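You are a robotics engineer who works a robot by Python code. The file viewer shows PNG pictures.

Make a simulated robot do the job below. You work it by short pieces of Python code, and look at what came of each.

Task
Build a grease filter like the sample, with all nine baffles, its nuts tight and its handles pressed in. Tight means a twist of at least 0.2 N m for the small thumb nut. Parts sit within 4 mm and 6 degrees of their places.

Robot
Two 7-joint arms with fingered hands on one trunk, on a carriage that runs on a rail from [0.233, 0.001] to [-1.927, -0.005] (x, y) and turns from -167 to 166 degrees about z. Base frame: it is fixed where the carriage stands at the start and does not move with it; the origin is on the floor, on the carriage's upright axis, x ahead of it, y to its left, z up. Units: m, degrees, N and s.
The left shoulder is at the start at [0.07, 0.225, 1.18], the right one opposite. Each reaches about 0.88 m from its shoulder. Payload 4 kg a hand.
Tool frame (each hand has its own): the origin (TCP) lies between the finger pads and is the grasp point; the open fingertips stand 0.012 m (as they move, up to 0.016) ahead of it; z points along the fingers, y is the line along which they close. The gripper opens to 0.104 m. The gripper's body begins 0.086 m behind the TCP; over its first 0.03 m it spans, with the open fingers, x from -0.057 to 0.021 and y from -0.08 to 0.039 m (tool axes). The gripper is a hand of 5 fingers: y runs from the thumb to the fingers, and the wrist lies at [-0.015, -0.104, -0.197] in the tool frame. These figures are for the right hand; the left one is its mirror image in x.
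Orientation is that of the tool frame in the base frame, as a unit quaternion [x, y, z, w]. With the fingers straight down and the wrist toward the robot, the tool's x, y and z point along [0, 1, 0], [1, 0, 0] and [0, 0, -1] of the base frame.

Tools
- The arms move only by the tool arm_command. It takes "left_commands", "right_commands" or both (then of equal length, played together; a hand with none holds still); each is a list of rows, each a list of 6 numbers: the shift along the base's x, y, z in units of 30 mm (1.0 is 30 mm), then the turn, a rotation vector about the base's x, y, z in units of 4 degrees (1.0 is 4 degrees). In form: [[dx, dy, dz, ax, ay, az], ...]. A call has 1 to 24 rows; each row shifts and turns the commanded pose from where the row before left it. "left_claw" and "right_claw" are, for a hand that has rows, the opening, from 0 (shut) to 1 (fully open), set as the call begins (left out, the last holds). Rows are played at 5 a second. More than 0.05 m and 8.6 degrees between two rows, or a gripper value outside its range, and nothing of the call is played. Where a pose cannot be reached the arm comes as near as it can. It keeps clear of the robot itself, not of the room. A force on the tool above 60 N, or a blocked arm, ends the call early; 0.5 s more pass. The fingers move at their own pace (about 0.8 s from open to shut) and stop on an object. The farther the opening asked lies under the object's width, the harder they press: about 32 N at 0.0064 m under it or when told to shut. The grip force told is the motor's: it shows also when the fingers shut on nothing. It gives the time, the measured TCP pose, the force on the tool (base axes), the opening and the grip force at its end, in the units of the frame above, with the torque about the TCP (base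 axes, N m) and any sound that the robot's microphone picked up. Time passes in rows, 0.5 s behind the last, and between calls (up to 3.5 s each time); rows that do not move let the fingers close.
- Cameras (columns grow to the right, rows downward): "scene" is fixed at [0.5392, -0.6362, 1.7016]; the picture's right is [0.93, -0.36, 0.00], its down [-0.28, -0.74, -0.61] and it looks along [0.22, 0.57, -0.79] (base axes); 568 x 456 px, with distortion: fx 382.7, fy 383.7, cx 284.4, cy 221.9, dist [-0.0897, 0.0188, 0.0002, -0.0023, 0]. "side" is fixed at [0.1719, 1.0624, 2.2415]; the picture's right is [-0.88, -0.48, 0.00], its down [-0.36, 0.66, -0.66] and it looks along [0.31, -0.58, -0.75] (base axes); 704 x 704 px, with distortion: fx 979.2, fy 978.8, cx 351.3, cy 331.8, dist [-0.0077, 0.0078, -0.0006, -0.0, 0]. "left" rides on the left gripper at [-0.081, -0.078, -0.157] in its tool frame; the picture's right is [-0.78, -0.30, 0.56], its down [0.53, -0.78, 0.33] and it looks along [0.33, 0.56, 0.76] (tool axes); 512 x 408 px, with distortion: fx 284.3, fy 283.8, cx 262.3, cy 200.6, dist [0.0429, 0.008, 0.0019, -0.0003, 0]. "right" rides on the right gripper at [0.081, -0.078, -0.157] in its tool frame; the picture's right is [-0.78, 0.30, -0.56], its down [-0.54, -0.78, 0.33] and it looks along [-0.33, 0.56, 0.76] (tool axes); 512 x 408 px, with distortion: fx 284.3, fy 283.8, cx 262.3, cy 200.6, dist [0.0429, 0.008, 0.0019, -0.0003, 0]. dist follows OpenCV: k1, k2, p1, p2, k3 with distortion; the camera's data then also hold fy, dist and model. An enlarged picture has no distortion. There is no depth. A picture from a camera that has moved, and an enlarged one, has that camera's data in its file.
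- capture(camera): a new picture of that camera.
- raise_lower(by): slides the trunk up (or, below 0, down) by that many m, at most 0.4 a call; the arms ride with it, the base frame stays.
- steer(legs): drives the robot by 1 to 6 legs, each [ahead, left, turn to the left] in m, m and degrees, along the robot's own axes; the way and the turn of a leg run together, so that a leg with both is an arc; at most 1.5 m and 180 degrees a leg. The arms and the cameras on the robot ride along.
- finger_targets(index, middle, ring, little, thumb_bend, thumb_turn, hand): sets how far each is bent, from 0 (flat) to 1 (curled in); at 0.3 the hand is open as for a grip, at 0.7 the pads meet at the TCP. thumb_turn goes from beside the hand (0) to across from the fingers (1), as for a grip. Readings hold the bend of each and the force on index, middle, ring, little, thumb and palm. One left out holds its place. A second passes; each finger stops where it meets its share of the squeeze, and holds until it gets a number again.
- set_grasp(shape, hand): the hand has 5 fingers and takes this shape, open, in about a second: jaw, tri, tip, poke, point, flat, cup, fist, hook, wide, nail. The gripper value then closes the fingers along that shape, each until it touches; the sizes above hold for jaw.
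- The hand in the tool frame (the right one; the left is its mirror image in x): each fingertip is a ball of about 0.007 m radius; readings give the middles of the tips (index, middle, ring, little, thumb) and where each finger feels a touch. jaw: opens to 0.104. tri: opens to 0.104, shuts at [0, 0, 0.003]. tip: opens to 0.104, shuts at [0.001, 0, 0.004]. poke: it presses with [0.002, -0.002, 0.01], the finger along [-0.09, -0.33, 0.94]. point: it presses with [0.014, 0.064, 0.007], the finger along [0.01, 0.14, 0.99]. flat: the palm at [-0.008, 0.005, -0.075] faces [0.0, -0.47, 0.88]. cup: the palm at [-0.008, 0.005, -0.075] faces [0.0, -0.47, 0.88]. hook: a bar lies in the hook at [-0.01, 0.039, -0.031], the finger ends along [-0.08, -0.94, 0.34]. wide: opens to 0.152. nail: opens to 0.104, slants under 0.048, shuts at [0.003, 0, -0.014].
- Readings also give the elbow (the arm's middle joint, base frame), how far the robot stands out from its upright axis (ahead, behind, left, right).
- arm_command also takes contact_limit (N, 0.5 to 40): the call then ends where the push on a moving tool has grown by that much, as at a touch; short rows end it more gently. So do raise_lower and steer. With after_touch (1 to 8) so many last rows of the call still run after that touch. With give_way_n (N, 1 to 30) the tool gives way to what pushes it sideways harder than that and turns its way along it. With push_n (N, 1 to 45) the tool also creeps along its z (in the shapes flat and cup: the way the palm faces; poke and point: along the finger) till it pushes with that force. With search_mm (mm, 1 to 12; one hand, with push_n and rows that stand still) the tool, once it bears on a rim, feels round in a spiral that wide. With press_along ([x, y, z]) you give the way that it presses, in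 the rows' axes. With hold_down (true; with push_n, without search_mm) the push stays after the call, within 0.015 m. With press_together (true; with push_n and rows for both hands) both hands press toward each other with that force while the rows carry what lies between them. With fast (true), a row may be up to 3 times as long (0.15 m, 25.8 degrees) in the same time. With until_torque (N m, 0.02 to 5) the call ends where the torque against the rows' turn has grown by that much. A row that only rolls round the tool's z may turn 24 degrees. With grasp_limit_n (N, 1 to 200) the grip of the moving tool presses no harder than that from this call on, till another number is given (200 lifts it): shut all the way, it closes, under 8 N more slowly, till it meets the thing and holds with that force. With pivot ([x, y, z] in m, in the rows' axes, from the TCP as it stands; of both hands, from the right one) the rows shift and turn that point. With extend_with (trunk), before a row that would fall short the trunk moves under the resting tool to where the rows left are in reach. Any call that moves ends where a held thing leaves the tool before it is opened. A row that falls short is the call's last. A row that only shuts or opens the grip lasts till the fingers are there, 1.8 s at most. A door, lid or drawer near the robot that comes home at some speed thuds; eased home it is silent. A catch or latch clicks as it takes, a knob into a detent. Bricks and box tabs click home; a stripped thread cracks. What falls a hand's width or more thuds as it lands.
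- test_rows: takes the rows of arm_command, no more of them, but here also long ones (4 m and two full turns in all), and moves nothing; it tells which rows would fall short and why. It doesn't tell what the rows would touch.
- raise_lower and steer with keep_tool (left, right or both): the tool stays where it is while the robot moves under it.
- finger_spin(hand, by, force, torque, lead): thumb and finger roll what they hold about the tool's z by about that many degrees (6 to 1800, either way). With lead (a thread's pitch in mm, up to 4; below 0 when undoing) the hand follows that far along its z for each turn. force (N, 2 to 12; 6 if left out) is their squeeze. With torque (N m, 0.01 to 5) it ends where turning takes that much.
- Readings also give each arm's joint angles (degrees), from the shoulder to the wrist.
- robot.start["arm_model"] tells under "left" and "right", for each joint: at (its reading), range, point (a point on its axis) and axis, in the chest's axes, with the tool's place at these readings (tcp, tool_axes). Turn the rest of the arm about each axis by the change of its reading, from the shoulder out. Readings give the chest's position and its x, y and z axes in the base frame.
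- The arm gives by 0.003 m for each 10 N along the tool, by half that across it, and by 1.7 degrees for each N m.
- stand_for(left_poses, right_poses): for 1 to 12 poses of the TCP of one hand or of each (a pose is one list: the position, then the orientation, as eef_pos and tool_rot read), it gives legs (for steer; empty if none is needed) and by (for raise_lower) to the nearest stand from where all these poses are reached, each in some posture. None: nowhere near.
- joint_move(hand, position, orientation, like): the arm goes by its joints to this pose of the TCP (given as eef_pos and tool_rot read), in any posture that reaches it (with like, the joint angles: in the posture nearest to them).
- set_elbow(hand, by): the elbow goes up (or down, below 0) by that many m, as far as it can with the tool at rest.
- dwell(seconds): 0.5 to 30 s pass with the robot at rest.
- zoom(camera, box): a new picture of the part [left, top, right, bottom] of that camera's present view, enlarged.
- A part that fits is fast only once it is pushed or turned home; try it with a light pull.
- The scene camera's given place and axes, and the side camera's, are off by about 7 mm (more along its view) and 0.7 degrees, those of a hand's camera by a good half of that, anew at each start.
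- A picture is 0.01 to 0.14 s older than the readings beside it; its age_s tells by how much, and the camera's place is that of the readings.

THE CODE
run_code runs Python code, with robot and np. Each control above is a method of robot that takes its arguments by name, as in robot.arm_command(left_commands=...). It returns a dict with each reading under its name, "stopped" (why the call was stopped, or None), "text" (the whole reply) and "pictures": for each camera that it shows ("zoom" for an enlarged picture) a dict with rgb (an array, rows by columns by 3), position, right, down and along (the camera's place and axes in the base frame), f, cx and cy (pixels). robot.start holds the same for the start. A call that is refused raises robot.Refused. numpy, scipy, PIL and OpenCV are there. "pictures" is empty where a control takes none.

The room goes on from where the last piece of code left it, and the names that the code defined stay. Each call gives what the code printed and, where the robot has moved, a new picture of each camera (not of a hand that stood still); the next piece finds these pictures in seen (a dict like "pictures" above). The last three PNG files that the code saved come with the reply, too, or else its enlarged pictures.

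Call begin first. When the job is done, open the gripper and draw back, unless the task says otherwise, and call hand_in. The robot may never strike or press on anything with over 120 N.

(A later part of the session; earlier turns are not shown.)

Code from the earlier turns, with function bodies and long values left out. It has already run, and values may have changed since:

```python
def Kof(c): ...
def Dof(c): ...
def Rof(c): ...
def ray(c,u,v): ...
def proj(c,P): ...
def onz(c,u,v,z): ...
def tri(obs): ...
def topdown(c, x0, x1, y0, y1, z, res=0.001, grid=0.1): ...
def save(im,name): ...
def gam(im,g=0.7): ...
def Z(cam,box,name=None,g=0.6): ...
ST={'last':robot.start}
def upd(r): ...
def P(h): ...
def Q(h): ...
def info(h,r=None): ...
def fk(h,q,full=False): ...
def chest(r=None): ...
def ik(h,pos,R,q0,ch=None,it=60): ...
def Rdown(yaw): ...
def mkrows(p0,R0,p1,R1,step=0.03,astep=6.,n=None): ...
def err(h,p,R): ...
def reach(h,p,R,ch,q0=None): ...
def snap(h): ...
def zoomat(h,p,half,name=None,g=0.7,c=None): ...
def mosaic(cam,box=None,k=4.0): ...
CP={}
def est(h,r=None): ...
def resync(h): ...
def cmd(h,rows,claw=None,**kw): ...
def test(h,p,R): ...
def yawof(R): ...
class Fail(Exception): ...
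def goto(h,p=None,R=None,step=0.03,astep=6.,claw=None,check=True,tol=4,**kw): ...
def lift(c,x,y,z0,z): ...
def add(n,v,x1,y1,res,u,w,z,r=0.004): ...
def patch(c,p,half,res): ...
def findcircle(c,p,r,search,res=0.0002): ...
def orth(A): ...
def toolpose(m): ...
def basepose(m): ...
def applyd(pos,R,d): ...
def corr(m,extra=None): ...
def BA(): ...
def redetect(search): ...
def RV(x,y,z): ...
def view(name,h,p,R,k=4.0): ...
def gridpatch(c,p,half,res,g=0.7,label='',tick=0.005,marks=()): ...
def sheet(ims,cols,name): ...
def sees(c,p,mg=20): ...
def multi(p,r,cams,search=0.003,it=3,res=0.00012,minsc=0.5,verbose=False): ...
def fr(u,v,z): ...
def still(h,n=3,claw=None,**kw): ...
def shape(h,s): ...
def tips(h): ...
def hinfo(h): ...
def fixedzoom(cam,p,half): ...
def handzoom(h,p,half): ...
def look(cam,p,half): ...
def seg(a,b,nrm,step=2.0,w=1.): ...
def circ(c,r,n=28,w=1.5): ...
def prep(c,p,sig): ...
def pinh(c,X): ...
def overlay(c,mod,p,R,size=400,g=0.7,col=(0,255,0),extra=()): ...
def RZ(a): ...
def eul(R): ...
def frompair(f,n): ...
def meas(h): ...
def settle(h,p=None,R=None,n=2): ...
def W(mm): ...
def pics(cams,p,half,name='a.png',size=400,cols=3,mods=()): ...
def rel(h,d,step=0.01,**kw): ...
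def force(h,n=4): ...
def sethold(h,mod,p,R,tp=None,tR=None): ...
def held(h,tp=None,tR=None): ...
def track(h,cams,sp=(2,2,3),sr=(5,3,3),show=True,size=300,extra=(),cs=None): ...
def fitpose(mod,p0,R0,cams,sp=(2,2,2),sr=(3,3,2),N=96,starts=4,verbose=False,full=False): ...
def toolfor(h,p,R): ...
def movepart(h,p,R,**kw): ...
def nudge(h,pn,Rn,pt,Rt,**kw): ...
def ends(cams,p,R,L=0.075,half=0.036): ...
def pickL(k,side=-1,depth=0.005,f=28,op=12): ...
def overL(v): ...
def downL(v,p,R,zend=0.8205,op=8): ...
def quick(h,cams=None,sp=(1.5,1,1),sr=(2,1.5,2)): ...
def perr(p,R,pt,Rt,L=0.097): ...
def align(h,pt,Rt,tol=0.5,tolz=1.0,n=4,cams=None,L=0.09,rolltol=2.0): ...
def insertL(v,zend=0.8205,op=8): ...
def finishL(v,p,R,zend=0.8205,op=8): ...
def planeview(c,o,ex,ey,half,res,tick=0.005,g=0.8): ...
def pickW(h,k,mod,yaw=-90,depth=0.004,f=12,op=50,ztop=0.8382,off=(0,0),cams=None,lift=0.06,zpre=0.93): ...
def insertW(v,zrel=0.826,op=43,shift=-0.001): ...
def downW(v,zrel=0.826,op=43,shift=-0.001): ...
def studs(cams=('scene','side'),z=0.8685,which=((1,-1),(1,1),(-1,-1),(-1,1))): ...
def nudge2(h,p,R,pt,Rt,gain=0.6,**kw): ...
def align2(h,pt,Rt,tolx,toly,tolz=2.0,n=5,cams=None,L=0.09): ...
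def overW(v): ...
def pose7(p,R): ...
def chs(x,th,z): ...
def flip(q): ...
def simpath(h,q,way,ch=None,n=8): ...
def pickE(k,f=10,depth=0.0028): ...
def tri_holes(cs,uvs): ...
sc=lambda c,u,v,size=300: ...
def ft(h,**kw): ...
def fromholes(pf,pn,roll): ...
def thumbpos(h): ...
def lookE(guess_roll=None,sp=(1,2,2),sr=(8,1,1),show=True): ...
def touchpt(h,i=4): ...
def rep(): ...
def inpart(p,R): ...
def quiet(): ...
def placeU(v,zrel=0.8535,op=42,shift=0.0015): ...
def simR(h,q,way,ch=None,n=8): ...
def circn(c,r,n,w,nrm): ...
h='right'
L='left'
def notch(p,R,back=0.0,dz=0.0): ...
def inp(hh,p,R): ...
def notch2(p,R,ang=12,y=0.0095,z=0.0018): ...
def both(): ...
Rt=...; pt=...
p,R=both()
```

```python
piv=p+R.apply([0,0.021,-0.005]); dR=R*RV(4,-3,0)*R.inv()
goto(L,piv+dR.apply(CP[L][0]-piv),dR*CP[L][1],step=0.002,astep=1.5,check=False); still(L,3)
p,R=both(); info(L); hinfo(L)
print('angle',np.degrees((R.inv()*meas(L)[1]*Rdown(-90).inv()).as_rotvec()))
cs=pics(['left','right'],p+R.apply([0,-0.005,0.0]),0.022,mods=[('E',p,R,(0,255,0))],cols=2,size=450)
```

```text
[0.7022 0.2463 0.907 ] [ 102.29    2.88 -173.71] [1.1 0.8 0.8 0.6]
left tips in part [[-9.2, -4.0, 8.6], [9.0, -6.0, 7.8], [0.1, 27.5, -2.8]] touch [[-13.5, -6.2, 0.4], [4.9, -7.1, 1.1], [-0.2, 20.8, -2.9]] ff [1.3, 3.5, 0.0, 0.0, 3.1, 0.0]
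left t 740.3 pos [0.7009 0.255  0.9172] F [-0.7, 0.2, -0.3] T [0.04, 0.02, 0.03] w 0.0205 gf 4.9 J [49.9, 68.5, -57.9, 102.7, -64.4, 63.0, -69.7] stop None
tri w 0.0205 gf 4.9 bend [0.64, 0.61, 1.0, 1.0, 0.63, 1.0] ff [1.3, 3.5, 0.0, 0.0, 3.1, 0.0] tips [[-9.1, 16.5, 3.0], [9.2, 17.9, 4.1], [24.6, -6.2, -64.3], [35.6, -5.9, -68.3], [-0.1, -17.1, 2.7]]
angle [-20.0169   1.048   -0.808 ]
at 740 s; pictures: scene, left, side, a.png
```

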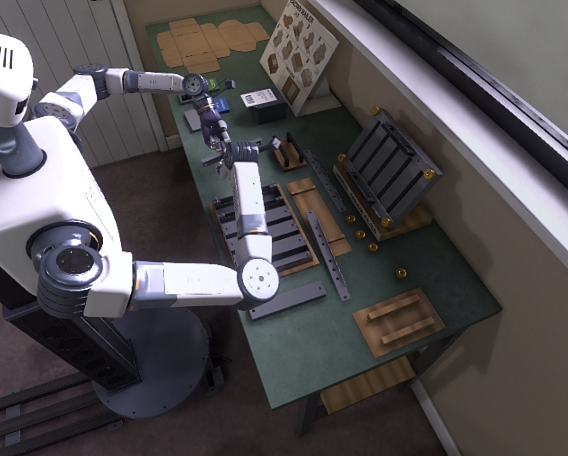

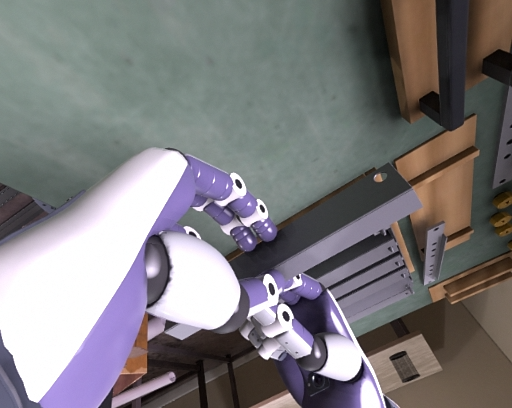

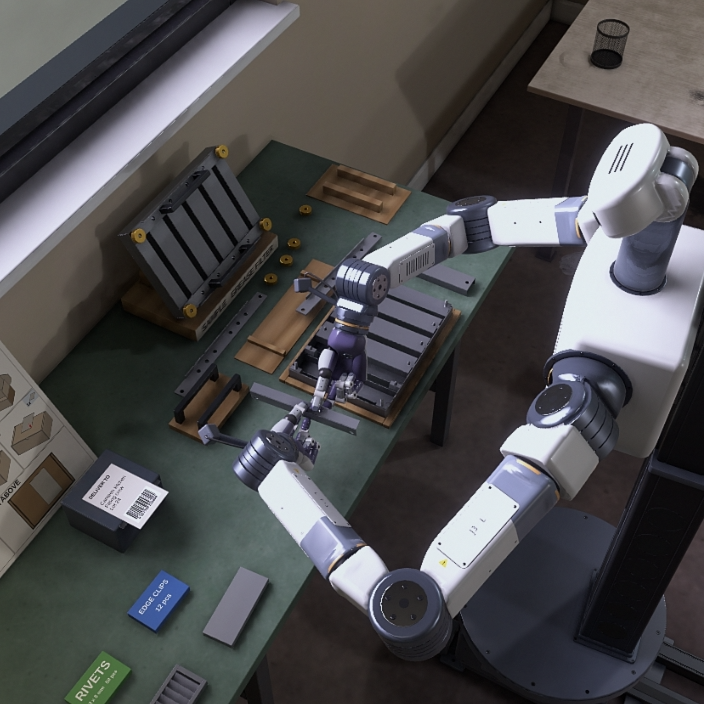

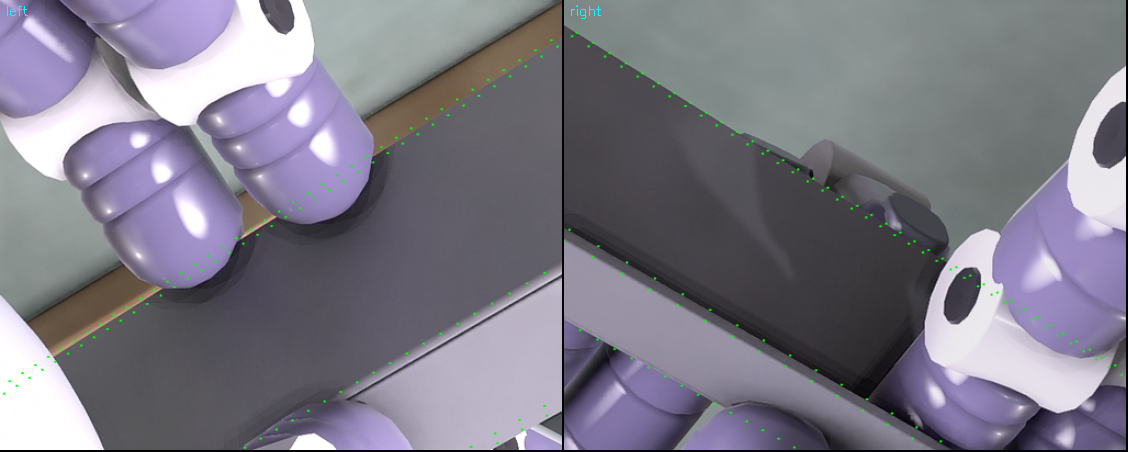

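```python
import time; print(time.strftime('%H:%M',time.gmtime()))
def lalign(ang,y,z,n=4):
    for i in range(n):
        p,R=both(); tp,tR=meas(L)
        pt,Rt=notch2(p,R,ang,y,z); e=R.inv().apply(tp-pt)*1000; a=np.degrees((R.inv()*tR*Rt.inv()*R).as_rotvec()); print('err',e.round(1),a.round(1))
        if abs(e[2])<0.45 and abs(e[1])<1.2 and abs(a[1])<0.8 and abs(a[2])<2.5 and abs(a[0])<1: return p,R
        dR=Rt*tR.inv(); goto(L,CP[L][0]+(pt-tp)*(1 if np.abs(e).max()>2 else 0.75),dR*CP[L][1],step=0.003,astep=2,check=False); still(L,2)
    raise Fail('not aligned')
def rel_touch():
    r=ST['last']; t=r['left_touch']; T=tips(L)
    print('touch-tip',[None if t[i] is None else ((np.array(t[i])-T[i])*1000).round(1).tolist() for i in (0,1,4)],'bend',r['left_bend'],'ff',r['left_finger forces'])
still(L,4,W(40)); still(L,2)
p,R=both(); goto(L,*notch2(p,R,12.5,0.0095,0.0026),step=0.003,astep=2,check=False); still(L,4,W(35))
p,R=lalign(12.5,0.0095,0.0026)
still(L,7,0.0,grasp_limit_n=5); p,R=both(); info(L); rel_touch()
cs=pics(['left','right'],p+R.apply([0,-0.005,0.0]),0.022,mods=[('E',p,R,(0,255,0))],cols=2,size=450)
```

```text
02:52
[0.7029 0.247  0.9073] [ 100.4     3.12 -173.12] [1.  0.5 0.8 0.8]
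left tips in part [[-7.7, -15.1, 10.2], [9.6, -14.8, 9.9], [0.5, 37.0, -6.1]] touch [None, None, None] ff [0.1, 0.0, 0.0, 0.0, 0.0, 0.1]
[0.702  0.2474 0.9063] [ 100.49    1.2  -172.46] [1.  0.9 0.9 1. ]
left tips in part [[-11.2, -14.5, 1.9], [5.4, -14.6, 2.3], [-0.8, 35.0, -8.5]] touch [None, None, None] ff [0.3, 0.0, 0.1, 0.1, 0.0, 0.0]
err [-1.2  0.5 -2. ] [-0.1 -0.9 -1.8]
[0.6998 0.2487 0.9047] [  97.07   -3.05 -170.84] [1.  0.8 0.9 0.8]
left tips in part [[-11.7, -14.7, -0.7], [4.5, -14.5, 0.4], [0.5, 35.9, -7.5]] touch [None, None, None] ff [0.1, 0.1, 0.1, 0.1, 0.1, 0.0]
err [-1.1  0.9 -2.6] [ 3.4 -2.7 -4.1]
[0.6994 0.2487 0.9047] [  96.95   -3.27 -170.96] [0.8 0.9 1.  0.5]
left tips in part [[-9.2, -15.3, 4.4], [7.9, -13.9, 4.5], [0.0, 35.6, -5.7]] touch [None, None, None] ff [0.1, 0.0, 0.0, 0.0, 0.0, 0.1]
err [0.6 1.  0.5] [ 0.3  0.2 -0.2]
[0.6996 0.2485 0.9044] [  97.17   -3.17 -170.9 ] [1.  0.8 0.9 0.8]
left tips in part [[-10.2, -15.5, 4.7], [6.9, -13.9, 4.8], [-1.4, 35.4, -5.7]] touch [None, None, None] ff [0.0, 0.0, 0.0, 0.1, 0.0, 0.0]
err [-0.6  0.9  0.7] [-0.   0.4  0.3]
Traceback (most recent call last):
  File "code111", line 14, in <module>
    p,R=lalign(12.5,0.0095,0.0026)
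        ~~~~~~^^^^^^^^^^^^^^^^^^^^
  File "code111", line 8, in lalign
    raise Fail('not aligned')
Fail: not aligned
at 749 s; pictures: scene, left, side, 2737_zoom.png, 2738_zoom.png, 2740_zoom.png
```

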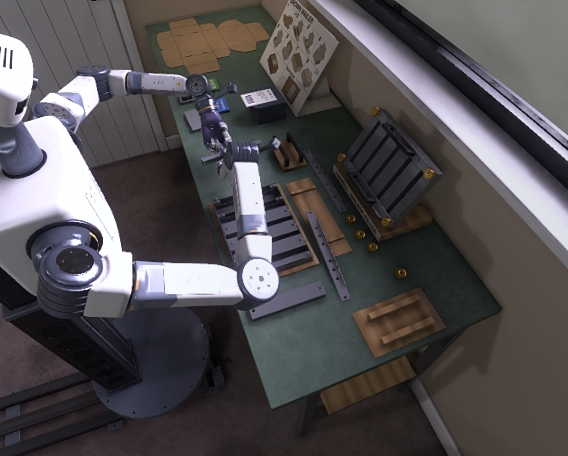

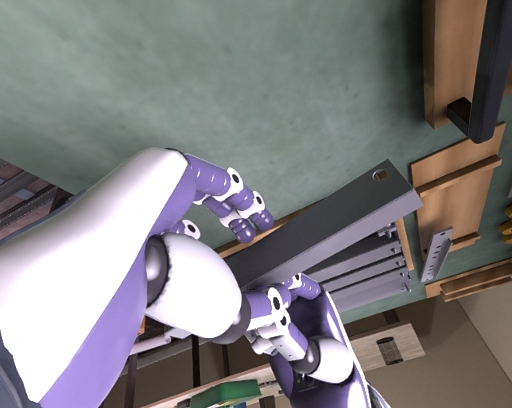

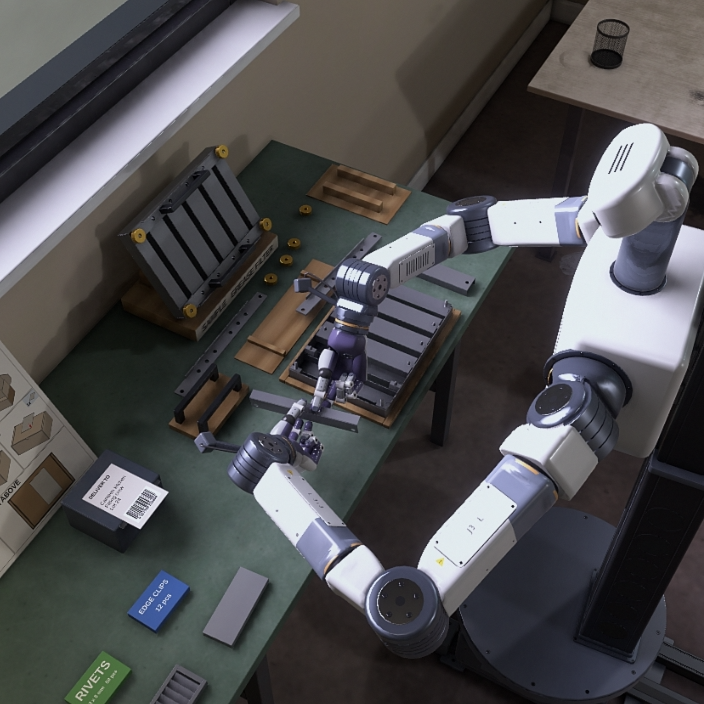

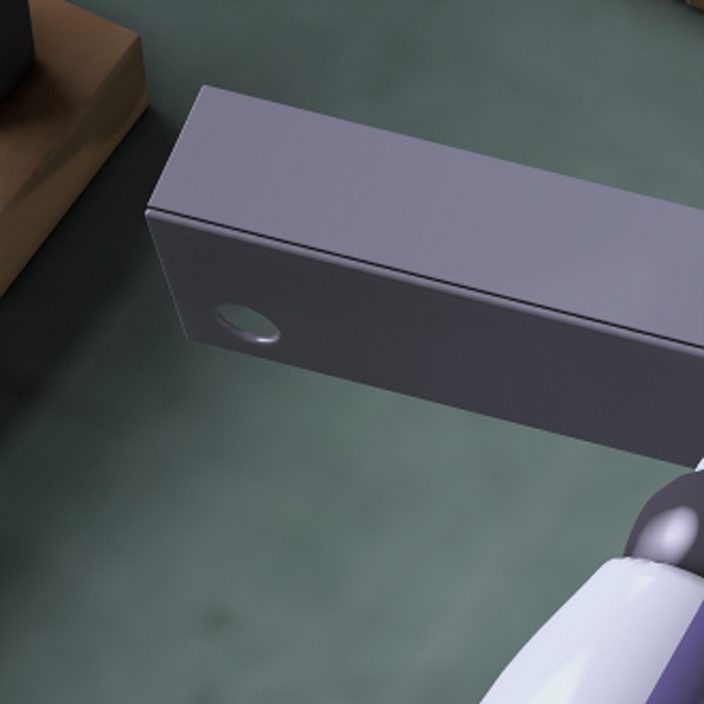

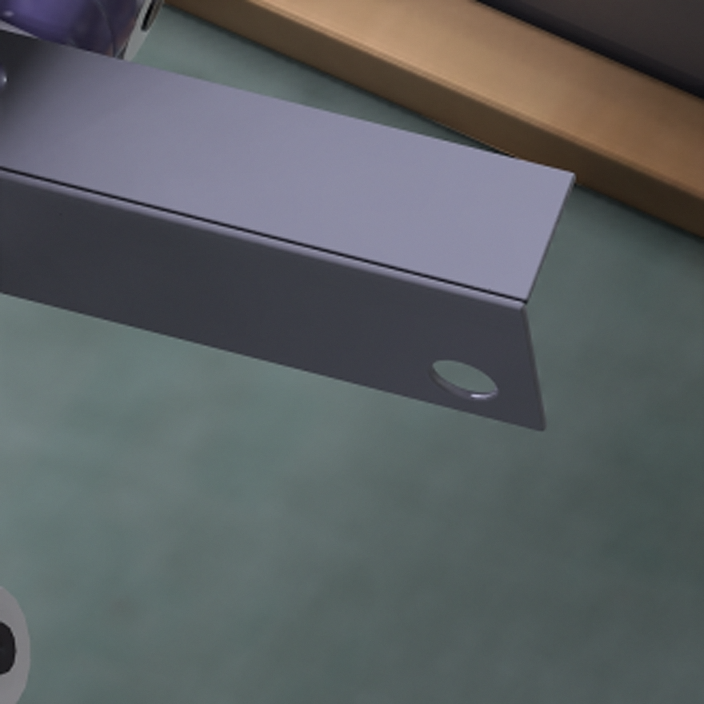

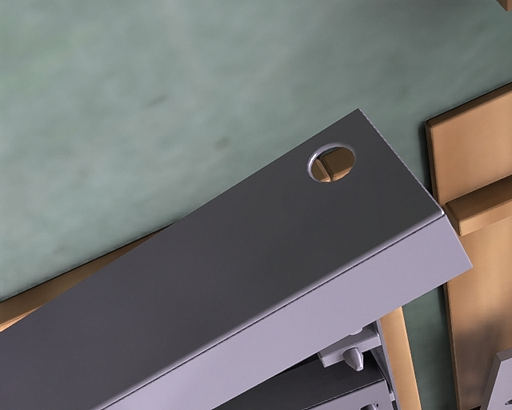

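```python
p,R=both()
still(L,7,0.0,grasp_limit_n=5); p,R=both(); info(L); rel_touch()
cs=pics(['left','right'],p+R.apply([0,-0.005,0.0]),0.022,mods=[('E',p,R,(0,255,0))],cols=2,size=450)
```

```text
[0.6993 0.2486 0.9046] [  97.09   -3.34 -170.98] [0.8 1.  1.  0.8]
left tips in part [[-9.5, -17.4, 3.6], [7.6, -16.0, 3.8], [-0.3, 33.3, -7.2]] touch [None, None, None] ff [0.0, 0.0, 0.1, 0.1, 0.1, 0.0]
[0.6998 0.2458 0.9045] [ 103.23   -1.99 -172.66] [0.8 0.9 0.9 0.9]
left tips in part [[-8.1, -5.9, 6.9], [8.9, -7.5, 7.1], [-0.6, 26.2, -3.2]] touch [[-10.6, -6.8, -0.3], [7.4, -7.9, -0.5], [-0.0, 18.7, -3.8]] ff [2.1, 2.2, 0.0, 0.0, 3.3, 0.1]
left t 751.5 pos [0.6987 0.2515 0.9123] F [-0.9, 1.3, 0.4] T [0.02, 0.0, 0.0] w 0.0229 gf 5.0 J [49.9, 67.2, -58.3, 100.2, -61.3, 66.2, -66.6] stop None
touch-tip [[-2.3, -1.5, 7.1], [-1.3, -2.1, 7.4], [0.5, 6.9, 3.0]] bend [0.65, 0.63, 1.0, 1.0, 0.61, 1.0] ff [2.1, 2.2, 0.0, 0.0, 3.3, 0.1]
at 752 s; pictures: scene, left, side, a.png
```

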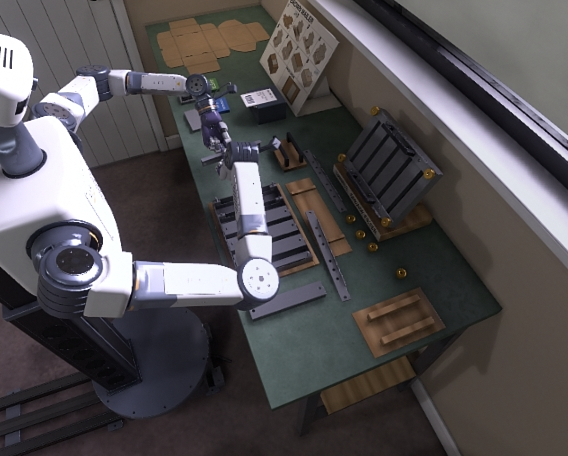

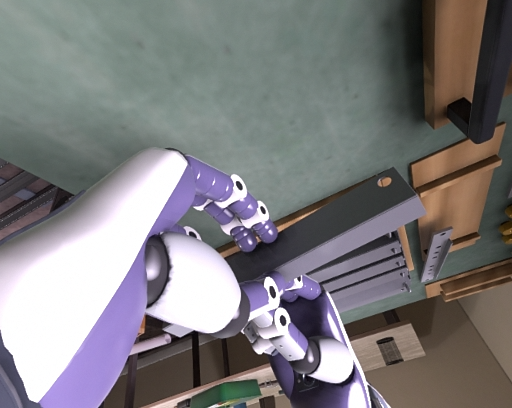

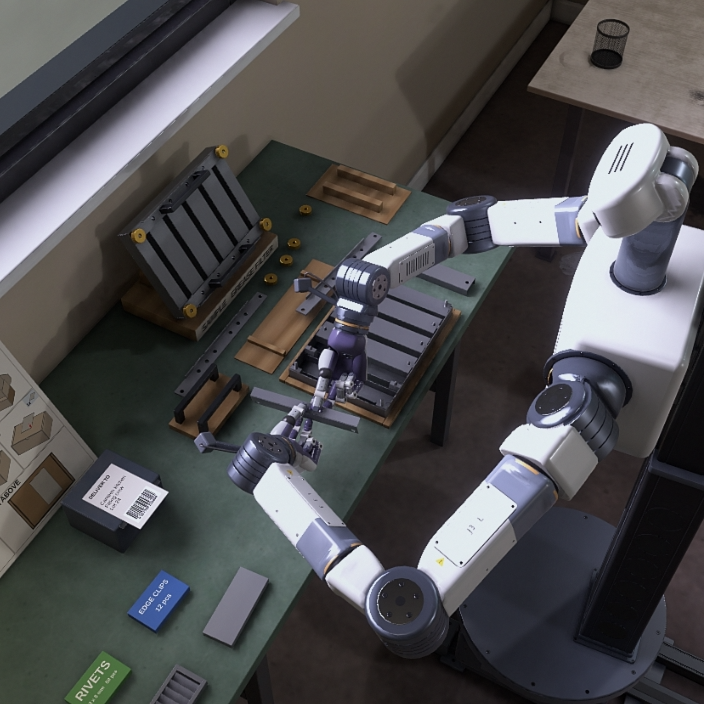

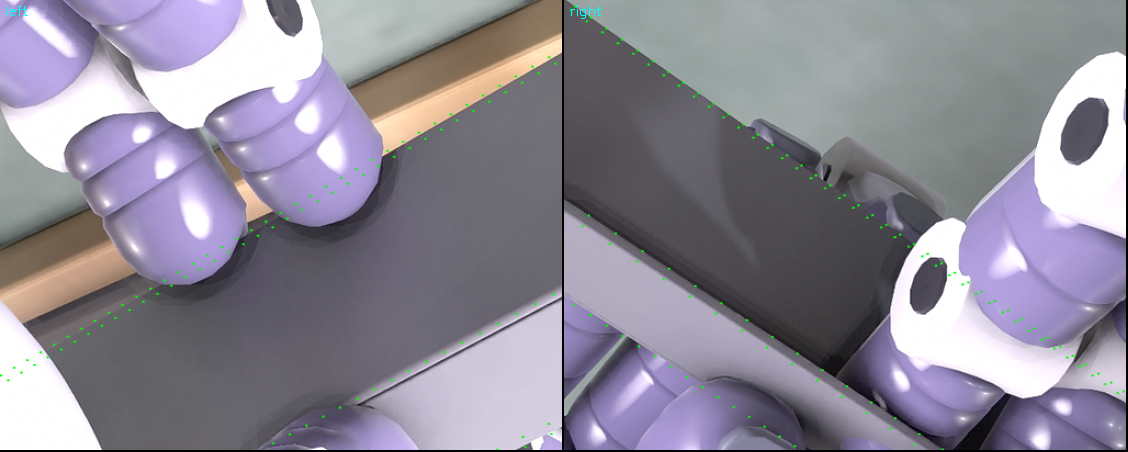

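```python
still(L,4,0.0,grasp_limit_n=7); p,R=both(); rel_touch()
still(L,4,0.0,grasp_limit_n=9); p,R=both(); rel_touch()
still(L,8); p,R=both(); rel_touch(); info(L); info(h); inp(h,p,R)
print('angle',np.degrees((R.inv()*meas(L)[1]*Rdown(-90).inv()).as_rotvec()))
cs=pics(['left','right'],p+R.apply([0,-0.005,0.0]),0.022,mods=[('E',p,R,(0,255,0))],cols=2,size=450)
```

```text
[0.6998 0.2456 0.9042] [ 103.87   -2.21 -172.39] [0.8 0.9 0.9 0.8]
left tips in part [[-7.1, -5.7, 7.2], [9.0, -6.7, 5.2], [-0.1, 26.1, -3.2]] touch [[-10.3, -7.6, -0.9], [6.7, -7.1, -0.1], [-0.9, 20.1, -2.2]] ff [2.2, 3.2, 0.2, 0.1, 4.5, 0.1]
touch-tip [[-3.0, -1.0, 8.3], [-2.2, -1.5, 5.1], [-0.9, 6.0, 1.1]] bend [0.65, 0.62, 1.0, 1.0, 0.61, 1.0] ff [2.2, 3.2, 0.2, 0.1, 4.5, 0.1]
[0.7005 0.2456 0.9045] [ 104.27   -1.17 -172.47] [0.8 0.9 0.9 0.8]
left tips in part [[-7.9, -5.9, 6.2], [9.2, -8.2, 6.1], [-0.1, 26.2, -3.2]] touch [[-11.0, -6.9, -1.1], [6.0, -7.6, -1.3], [-0.5, 20.2, -3.1]] ff [3.3, 4.3, 0.1, 0.0, 7.8, 0.0]
touch-tip [[-2.9, -1.7, 7.3], [-3.0, -3.2, 6.8], [-0.6, 5.7, 1.9]] bend [0.64, 0.62, 1.0, 1.0, 0.62, 1.0] ff [3.3, 4.3, 0.1, 0.0, 7.8, 0.0]
[0.7003 0.2457 0.9045] [ 104.36   -1.43 -172.5 ] [0.7 1.  0.9 0.8]
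left tips in part [[-7.6, -5.2, 5.9], [9.4, -6.8, 6.9], [0.1, 26.0, -3.3]] touch [[-10.5, -7.5, -0.7], [7.0, -7.5, -1.1], [-0.6, 19.4, -3.3]] ff [3.1, 4.2, 0.0, 0.0, 7.7, 0.0]
touch-tip [[-2.8, -0.2, 7.0], [-2.2, -2.2, 7.7], [-0.8, 6.2, 2.3]] bend [0.64, 0.62, 1.0, 1.0, 0.62, 1.0] ff [3.1, 4.2, 0.0, 0.0, 7.7, 0.0]
left t 755.0 pos [0.6987 0.2516 0.9125] F [-0.2, 1.0, 1.3] T [0.01, 0.03, -0.03] w 0.0203 gf 9.0 J [50.0, 67.2, -58.2, 100.2, -61.2, 66.2, -66.6] stop None
right t 755.0 pos [0.6812 0.2331 0.9274] F [0.6, -1.2, -2.3] T [-0.07, 0.03, -0.01] w 0.0 gf 15.4 J [59.9, 12.0, -67.7, 95.2, 75.4, -65.2, 159.1] stop None
right tips in part [[11.0, 14.6, -9.9], [29.4, 14.6, -11.7], [20.8, 24.2, -13.0]] touch [[11.9, 19.0, -9.5], [29.1, 18.3, -10.4], [20.6, 19.3, -12.8]] ff [9.5, 6.0, 0.0, 0.0, 12.8, 0.0]
angle [-20.258    1.4301   1.7883]
at 755 s; pictures: scene, side, a.png
```

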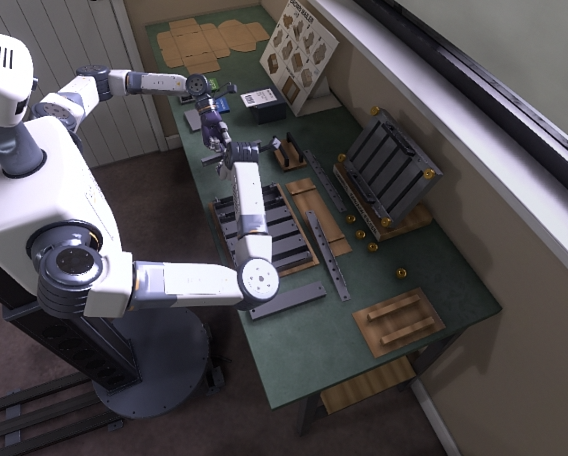

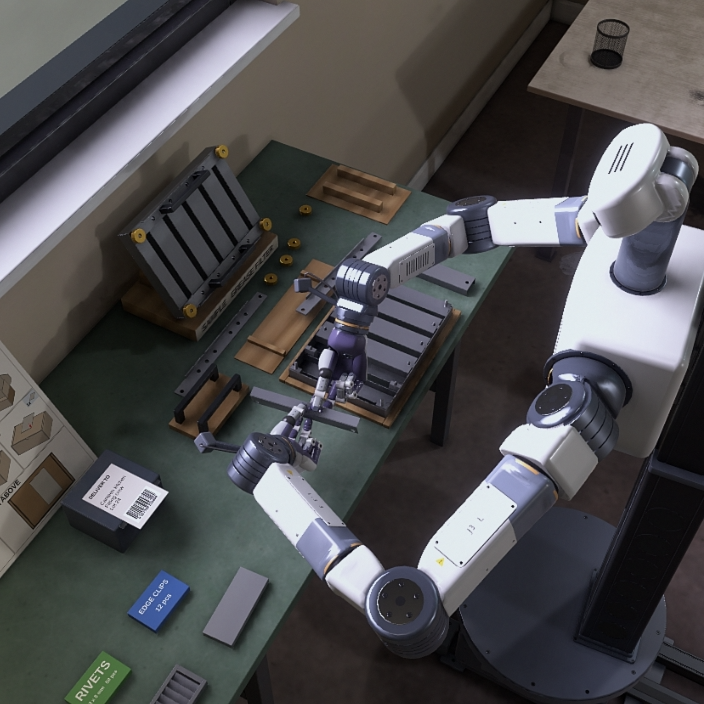

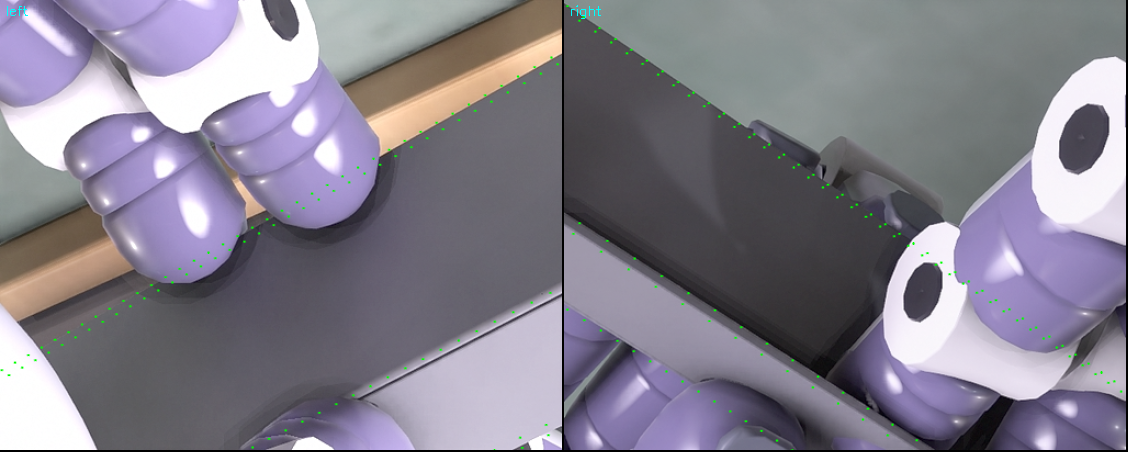

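```python
def sig():
    p,R=both(); rel_touch(); tp,tR=meas(L); a=np.degrees((R.inv()*tR*Rdown(-90).inv()).as_rotvec()); print('  angle',a.round(1),'rff',ST['last']['right_finger forces'],'rw',ST['last']['right_gripper_width'])
    T=R.inv().apply(tp+tR.apply(tips(L))-p)*1000
    if T[:2,1].max()>-3 or min(ST['last']['left_finger forces'][:2])<1.5: raise Fail('left grip doubtful')
    return p,R
for f in (8,4,2):
    still(h,4,0.0,grasp_limit_n=f); p,R=sig()
cs=pics(['left','right'],p+R.apply([0,-0.005,0.0]),0.022,mods=[('E',p,R,(0,255,0))],cols=2,size=450)
```

```text
[0.7001 0.2456 0.9044] [ 104.91   -1.2  -172.94] [0.7 1.  0.9 0.9]
left tips in part [[-7.4, -6.0, 6.6], [10.5, -6.3, 6.4], [-0.2, 26.1, -3.5]] touch [[-11.9, -7.2, -0.8], [6.9, -7.7, -0.4], [-0.9, 19.5, -4.7]] ff [3.3, 4.7, 0.0, 0.0, 7.9, 0.0]
touch-tip [[-4.2, -1.7, 7.4], [-3.4, -1.2, 7.0], [-0.8, 5.7, 3.5]] bend [0.64, 0.62, 1.0, 1.0, 0.62, 1.0] ff [3.3, 4.7, 0.0, 0.0, 7.9, 0.0]
  angle [-20.7   1.8   2. ] rff [5.5, 2.6, 0.1, 0.1, 6.1, 0.1] rw 0.0
[0.7002 0.2452 0.9041] [ 103.82   -2.32 -173.81] [0.9 0.7 0.9 0.6]
left tips in part [[-7.7, -5.1, 6.8], [10.2, -5.8, 6.4], [-0.8, 25.2, -3.5]] touch [[-12.3, -6.3, -0.0], [6.3, -7.1, -0.9], [-0.4, 20.6, -3.3]] ff [3.7, 5.6, 0.0, 0.0, 8.3, 0.1]
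touch-tip [[-4.3, -1.2, 7.0], [-3.6, -1.3, 7.5], [0.4, 4.4, 1.4]] bend [0.64, 0.62, 1.0, 1.0, 0.63, 1.0] ff [3.7, 5.6, 0.0, 0.0, 8.3, 0.1]
  angle [-19.5   2.7   0.7] rff [3.6, 0.9, 0.1, 0.0, 2.6, 0.0] rw 0.0
[0.7    0.245  0.9047] [ 103.72   -2.61 -174.22] [1.1 0.3 0.8 1. ]
left tips in part [[-8.1, -4.8, 7.1], [9.8, -5.6, 6.6], [-1.1, 25.4, -3.1]] touch [[-13.2, -6.9, -0.6], [6.1, -6.9, -0.7], [-0.7, 20.7, -4.2]] ff [3.8, 5.5, 0.1, 0.0, 8.5, 0.0]
touch-tip [[-4.7, -0.7, 8.2], [-3.3, -1.3, 7.5], [0.4, 4.1, 2.6]] bend [0.64, 0.62, 1.0, 1.0, 0.63, 1.0] ff [3.8, 5.5, 0.1, 0.0, 8.5, 0.0]
  angle [-19.4   3.1   0.5] rff [3.9, 0.4, 0.0, 0.0, 1.7, 0.1] rw 0.0
at 759 s; pictures: scene, side, a.png
```

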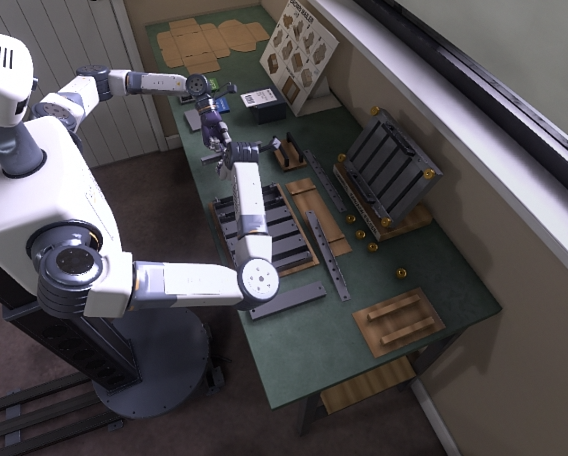

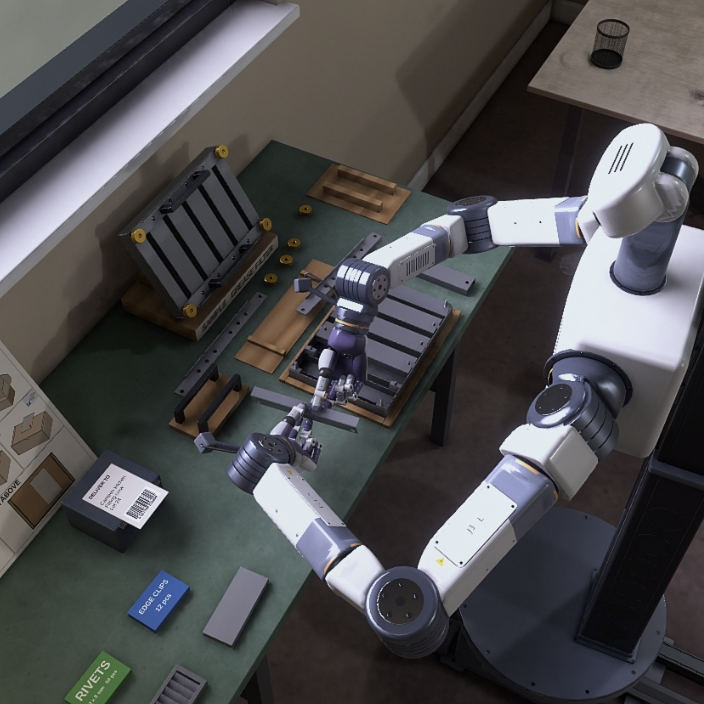

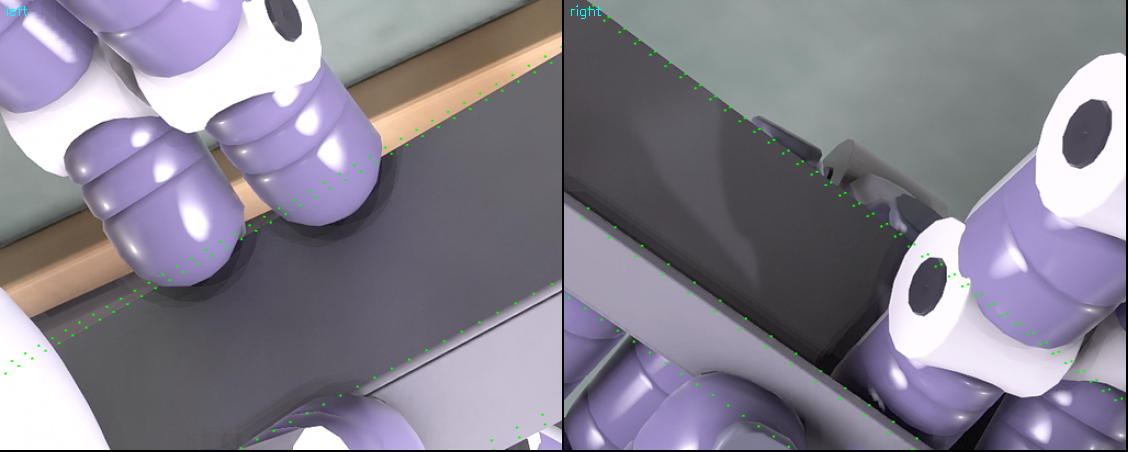

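```python
still(h,4,0.0,grasp_limit_n=16); still(L,3,0.0,grasp_limit_n=5); p,R=sig()
moved=0
for i in range(5):
    rel(h,R.apply([0,0,0.0015]),0.0015,check=False); moved+=0.0015; still(h,1)
    p,R=sig(); tp,tR=meas(L); T=R.inv().apply(tp+tR.apply(tips(L))-p)*1000; print('F',ST['last']['left_wrist_force'],ST['last']['right_wrist_force'])
    if T[4,2]<-5.3: break
print(moved)
cs=pics(['left','right'],p+R.apply([0,-0.005,0.0]),0.022,mods=[('E',p,R,(0,255,0))],cols=2,size=450)
```

```text
[0.6997 0.245  0.9044] [ 103.41   -3.   -174.23] [1.1 0.9 0.9 0.5]
left tips in part [[-8.0, -3.7, 7.2], [9.4, -6.2, 7.4], [-0.4, 27.0, -3.8]] touch [[-12.2, -6.3, -0.7], [5.6, -7.1, -0.8], [0.3, 20.0, -3.3]] ff [1.9, 2.9, 0.1, 0.0, 4.1, 0.1]
touch-tip [[-3.7, -0.2, 8.5], [-3.3, -1.9, 8.2], [0.7, 6.8, 1.8]] bend [0.64, 0.63, 1.0, 1.0, 0.62, 1.0] ff [1.9, 2.9, 0.1, 0.0, 4.1, 0.1]
  angle [-19.1   3.1   0. ] rff [8.9, 6.3, 0.0, 0.0, 13.5, 0.1] rw 0.0
[0.6998 0.245  0.9042] [ 104.44   -2.48 -174.24] [1.1 0.5 0.8 1. ]
left tips in part [[-8.7, -4.7, 7.2], [8.8, -6.4, 7.3], [-0.4, 27.4, -3.8]] touch [[-12.2, -5.4, 1.1], [6.6, -6.8, -0.2], [-0.3, 21.1, -3.8]] ff [1.7, 3.8, 0.0, 0.0, 4.6, 0.0]
touch-tip [[-3.2, -1.6, 6.2], [-1.8, -2.2, 7.3], [0.1, 5.9, 2.2]] bend [0.64, 0.62, 1.0, 1.0, 0.62, 1.0] ff [1.7, 3.8, 0.0, 0.0, 4.6, 0.0]
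  angle [-20.1   3.1   0.5] rff [10.1, 6.3, 0.0, 0.1, 13.9, 0.0] rw 0.0
F [0.5, 2.1, 1.1] [0.6, -1.8, -0.4]
[0.6995 0.2466 0.9039] [ 104.48   -1.94 -174.52] [1.1 1.  0.9 0.6]
left tips in part [[-9.4, -5.8, 6.7], [8.4, -8.0, 6.9], [-1.7, 24.5, -3.8]] touch [[-13.6, -8.7, -0.2], [6.1, -7.4, -0.1], [-1.7, 19.6, -4.0]] ff [1.9, 5.0, 0.0, 0.0, 4.8, 0.1]
touch-tip [[-3.8, 0.2, 7.8], [-1.9, -3.0, 6.5], [0.0, 4.5, 1.9]] bend [0.64, 0.62, 1.0, 1.0, 0.62, 1.0] ff [1.9, 5.0, 0.0, 0.0, 4.8, 0.1]
  angle [-20.3   3.5   1.1] rff [11.6, 6.1, 0.0, 0.1, 14.3, 0.0] rw 0.0
F [0.0, 3.4, -0.4] [-0.1, -4.0, -0.6]
[0.7001 0.2463 0.9029] [ 105.5    -2.36 -175.76] [1.  1.  0.9 0.7]
left tips in part [[-9.4, -2.9, 7.1], [9.0, -6.8, 7.2], [-0.9, 25.6, -3.8]] touch [[-7.0, -7.6, -1.3], [5.9, -6.8, -0.3], [-1.0, 19.3, -4.3]] ff [1.4, 5.5, 0.0, 0.0, 4.3, 0.0]
touch-tip [[3.1, 1.4, 9.3], [-2.5, -2.7, 7.2], [0.0, 5.7, 2.7]] bend [0.65, 0.62, 1.0, 1.0, 0.62, 1.0] ff [1.4, 5.5, 0.0, 0.0, 4.3, 0.0]
  angle [-21.2   4.7   0.5] rff [14.3, 5.4, 0.0, 0.0, 14.2, 0.0] rw 0.0
Traceback (most recent call last):
  File "code115", line 5, in <module>
    p,R=sig(); tp,tR=meas(L); T=R.inv().apply(tp+tR.apply(tips(L))-p)*1000; print('F',ST['last']['left_wrist_force'],ST['last']['right_wrist_force'])
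        ~~~^^
  File "code114", line 4, in sig
    if T[:2,1].max()>-3 or min(ST['last']['left_finger forces'][:2])<1.5: raise Fail('left grip doubtful')
                                                                          ^^^^^^^^^^^^^^^^^^^^^^^^^^^^^^^^
Fail: left grip doubtful
at 764 s; pictures: scene, side, 2943_zoom.png, 2944_zoom.png, 2946_zoom.png
```

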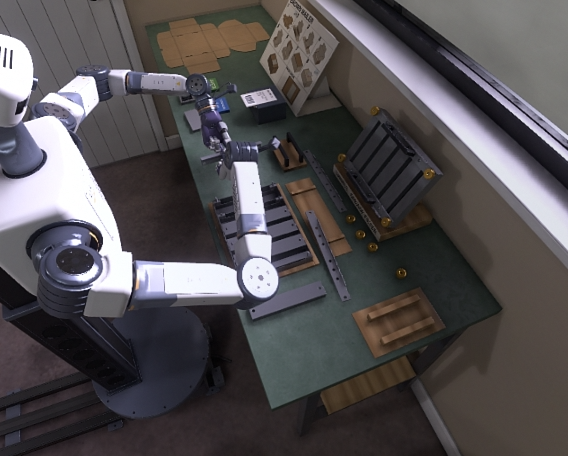

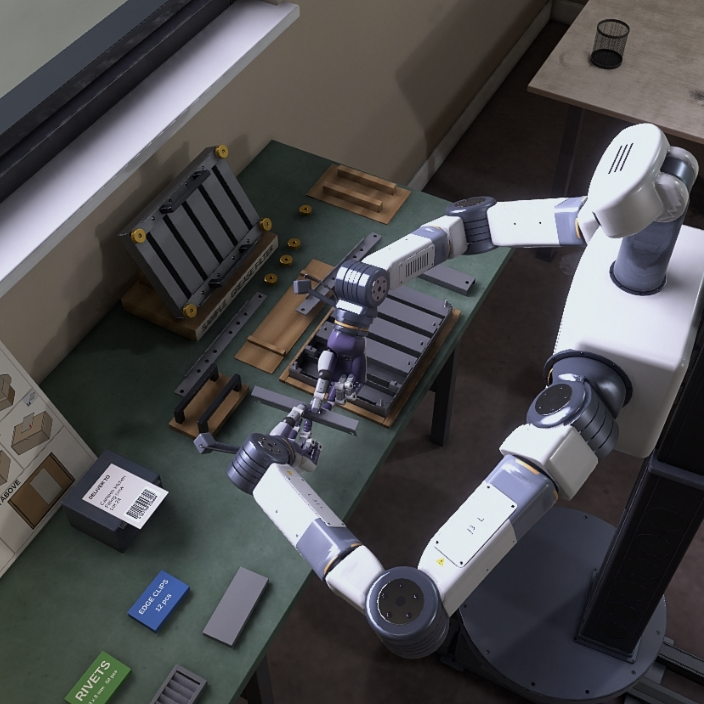

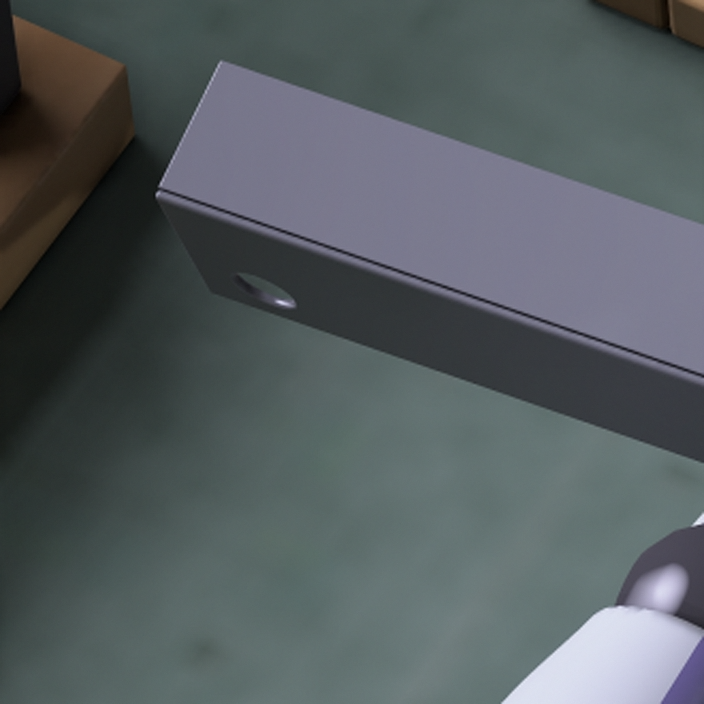

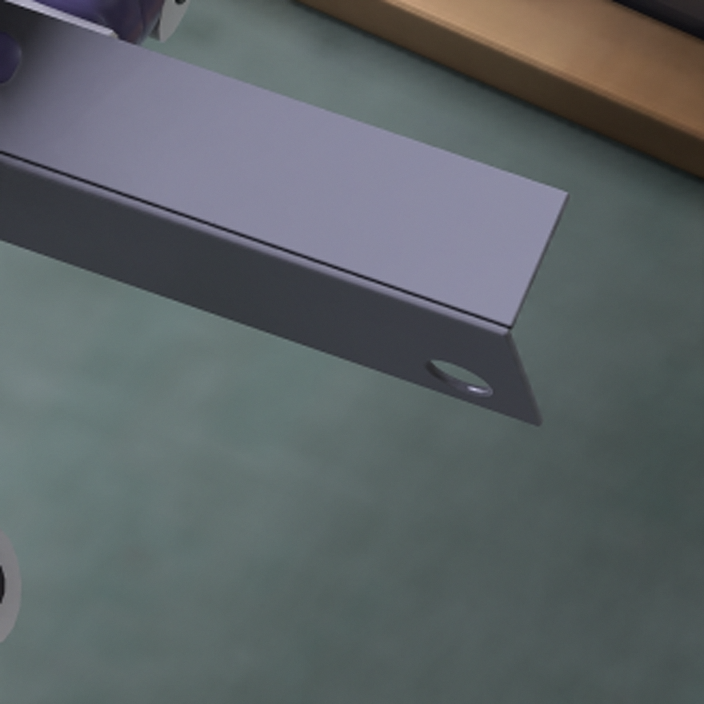

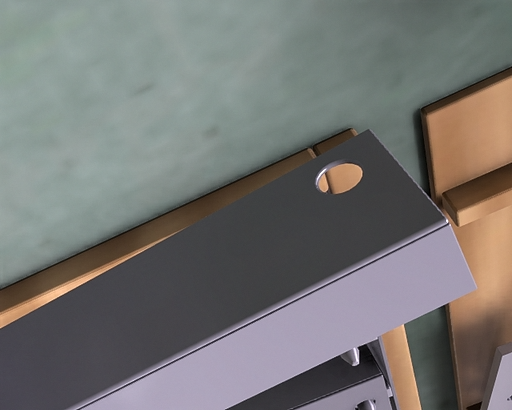

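```python
rel(h,R.apply([0,0,-0.0045]),0.002,check=False); still(L,4,W(42)); still(h,3)
p,R=both(); goto(L,*notch2(p,R,17,0.0085,0.0022),step=0.003,astep=2,check=False); still(L,4,W(38))
def lalign(ang,y,z,n=5):
    for i in range(n):
        p,R=both(); tp,tR=meas(L)
        pt,Rt=notch2(p,R,ang,y,z); e=R.inv().apply(tp-pt)*1000; a=np.degrees((R.inv()*tR*Rt.inv()*R).as_rotvec()); print('err',e.round(1),a.round(1))
        if abs(e[2])<0.55 and abs(e[1])<1.2 and abs(a[1])<0.8 and abs(a[2])<2.5 and abs(a[0])<1: return p,R
        dR=Rt*tR.inv(); goto(L,CP[L][0]+(pt-tp)*(0.9 if np.abs(e).max()>2 else 0.7),dR*CP[L][1],step=0.003,astep=2,check=False); still(L,2)
    quiet(); raise Fail('not aligned')
p,R=lalign(17,0.0088,0.0018); inp(h,p,R)
still(L,8,0.0,grasp_limit_n=5); p,R=both(); info(L); rel_touch()
cs=pics(['left','right'],p+R.apply([0,-0.005,0.0]),0.022,mods=[('E',p,R,(0,255,0))],cols=2,size=450)
```

```text
[0.6993 0.2483 0.9043] [  98.38   -4.07 -171.7 ] [1.1 0.5 0.8 0.9]
left tips in part [[-9.8, -18.2, 5.7], [8.4, -18.7, 5.0], [-0.5, 37.1, -7.5]] touch [None, None, None] ff [0.1, 0.0, 0.0, 0.0, 0.0, 0.0]
[0.6986 0.2486 0.9042] [  98.89   -4.38 -171.63] [0.7 0.9 1.  1.1]
left tips in part [[-9.9, -17.9, 4.9], [8.2, -17.9, 4.8], [-0.2, 33.3, -10.4]] touch [None, None, None] ff [0.0, 0.1, 0.0, 0.0, 0.1, 0.0]
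err [-0.4 -0.8 -1. ] [-0.1 -0.2 -0.4]
[0.6996 0.2486 0.905 ] [  98.32   -2.71 -172.07] [0.8 0.9 0.9 0.9]
left tips in part [[-7.6, -19.3, 5.8], [10.4, -18.7, 5.4], [-0.0, 32.3, -9.3]] touch [None, None, None] ff [0.1, 0.0, 0.1, 0.0, 0.1, 0.0]
err [ 0.9 -1.9 -0.1] [0.2 0.6 1.6]
[0.6998 0.2485 0.905 ] [  98.44   -2.53 -172.04] [0.9 0.8 0.9 0.9]
left tips in part [[-8.5, -16.1, 5.1], [9.6, -15.8, 5.0], [0.3, 35.2, -10.0]] touch [None, None, None] ff [0.0, 0.0, 0.0, 0.1, 0.0, 0.1]
err [ 0.6  1.1 -0.7] [ 0.  -0.   0.4]
[0.6999 0.2485 0.9049] [  98.48   -2.5  -172.  ] [0.9 0.7 0.9 0.9]
left tips in part [[-9.5, -17.4, 6.0], [8.6, -17.3, 5.9], [-0.1, 33.8, -9.3]] touch [None, None, None] ff [0.0, 0.0, 0.0, 0.0, 0.0, 0.0]
err [-0.1 -0.3  0.1] [-0.2 -0.2 -0.2]
right tips in part [[11.7, 13.5, -9.7], [29.3, 14.0, -11.0], [20.0, 25.6, -10.9]] touch [[10.7, 18.8, -10.3], [28.6, 19.6, -10.3], [19.8, 19.8, -10.4]] ff [7.8, 6.3, 0.0, 0.1, 13.3, 0.1]
[0.7002 0.246  0.9042] [ 104.18   -2.77 -172.58] [0.7 0.8 0.9 0.8]
left tips in part [[-8.1, -5.1, 6.4], [9.7, -6.5, 6.4], [0.0, 25.6, -6.1]] touch [None, [6.5, -8.0, -0.3], [0.3, 19.5, -5.6]] ff [0.3, 4.0, 0.1, 0.0, 4.0, 0.1]
left t 774.3 pos [0.6991 0.2515 0.9133] F [-0.6, 1.3, 0.6] T [-0.03, -0.03, 0.01] w 0.0194 gf 5.6 J [51.5, 66.8, -58.7, 100.8, -64.3, 67.7, -65.2] stop None
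touch-tip [None, [-3.1, -1.2, 6.8], [0.3, 5.9, 1.9]] bend [0.64, 0.62, 1.0, 1.0, 0.62, 1.0] ff [0.3, 4.0, 0.1, 0.0, 4.0, 0.1]
at 774 s; pictures: scene, left, side, a.png
```

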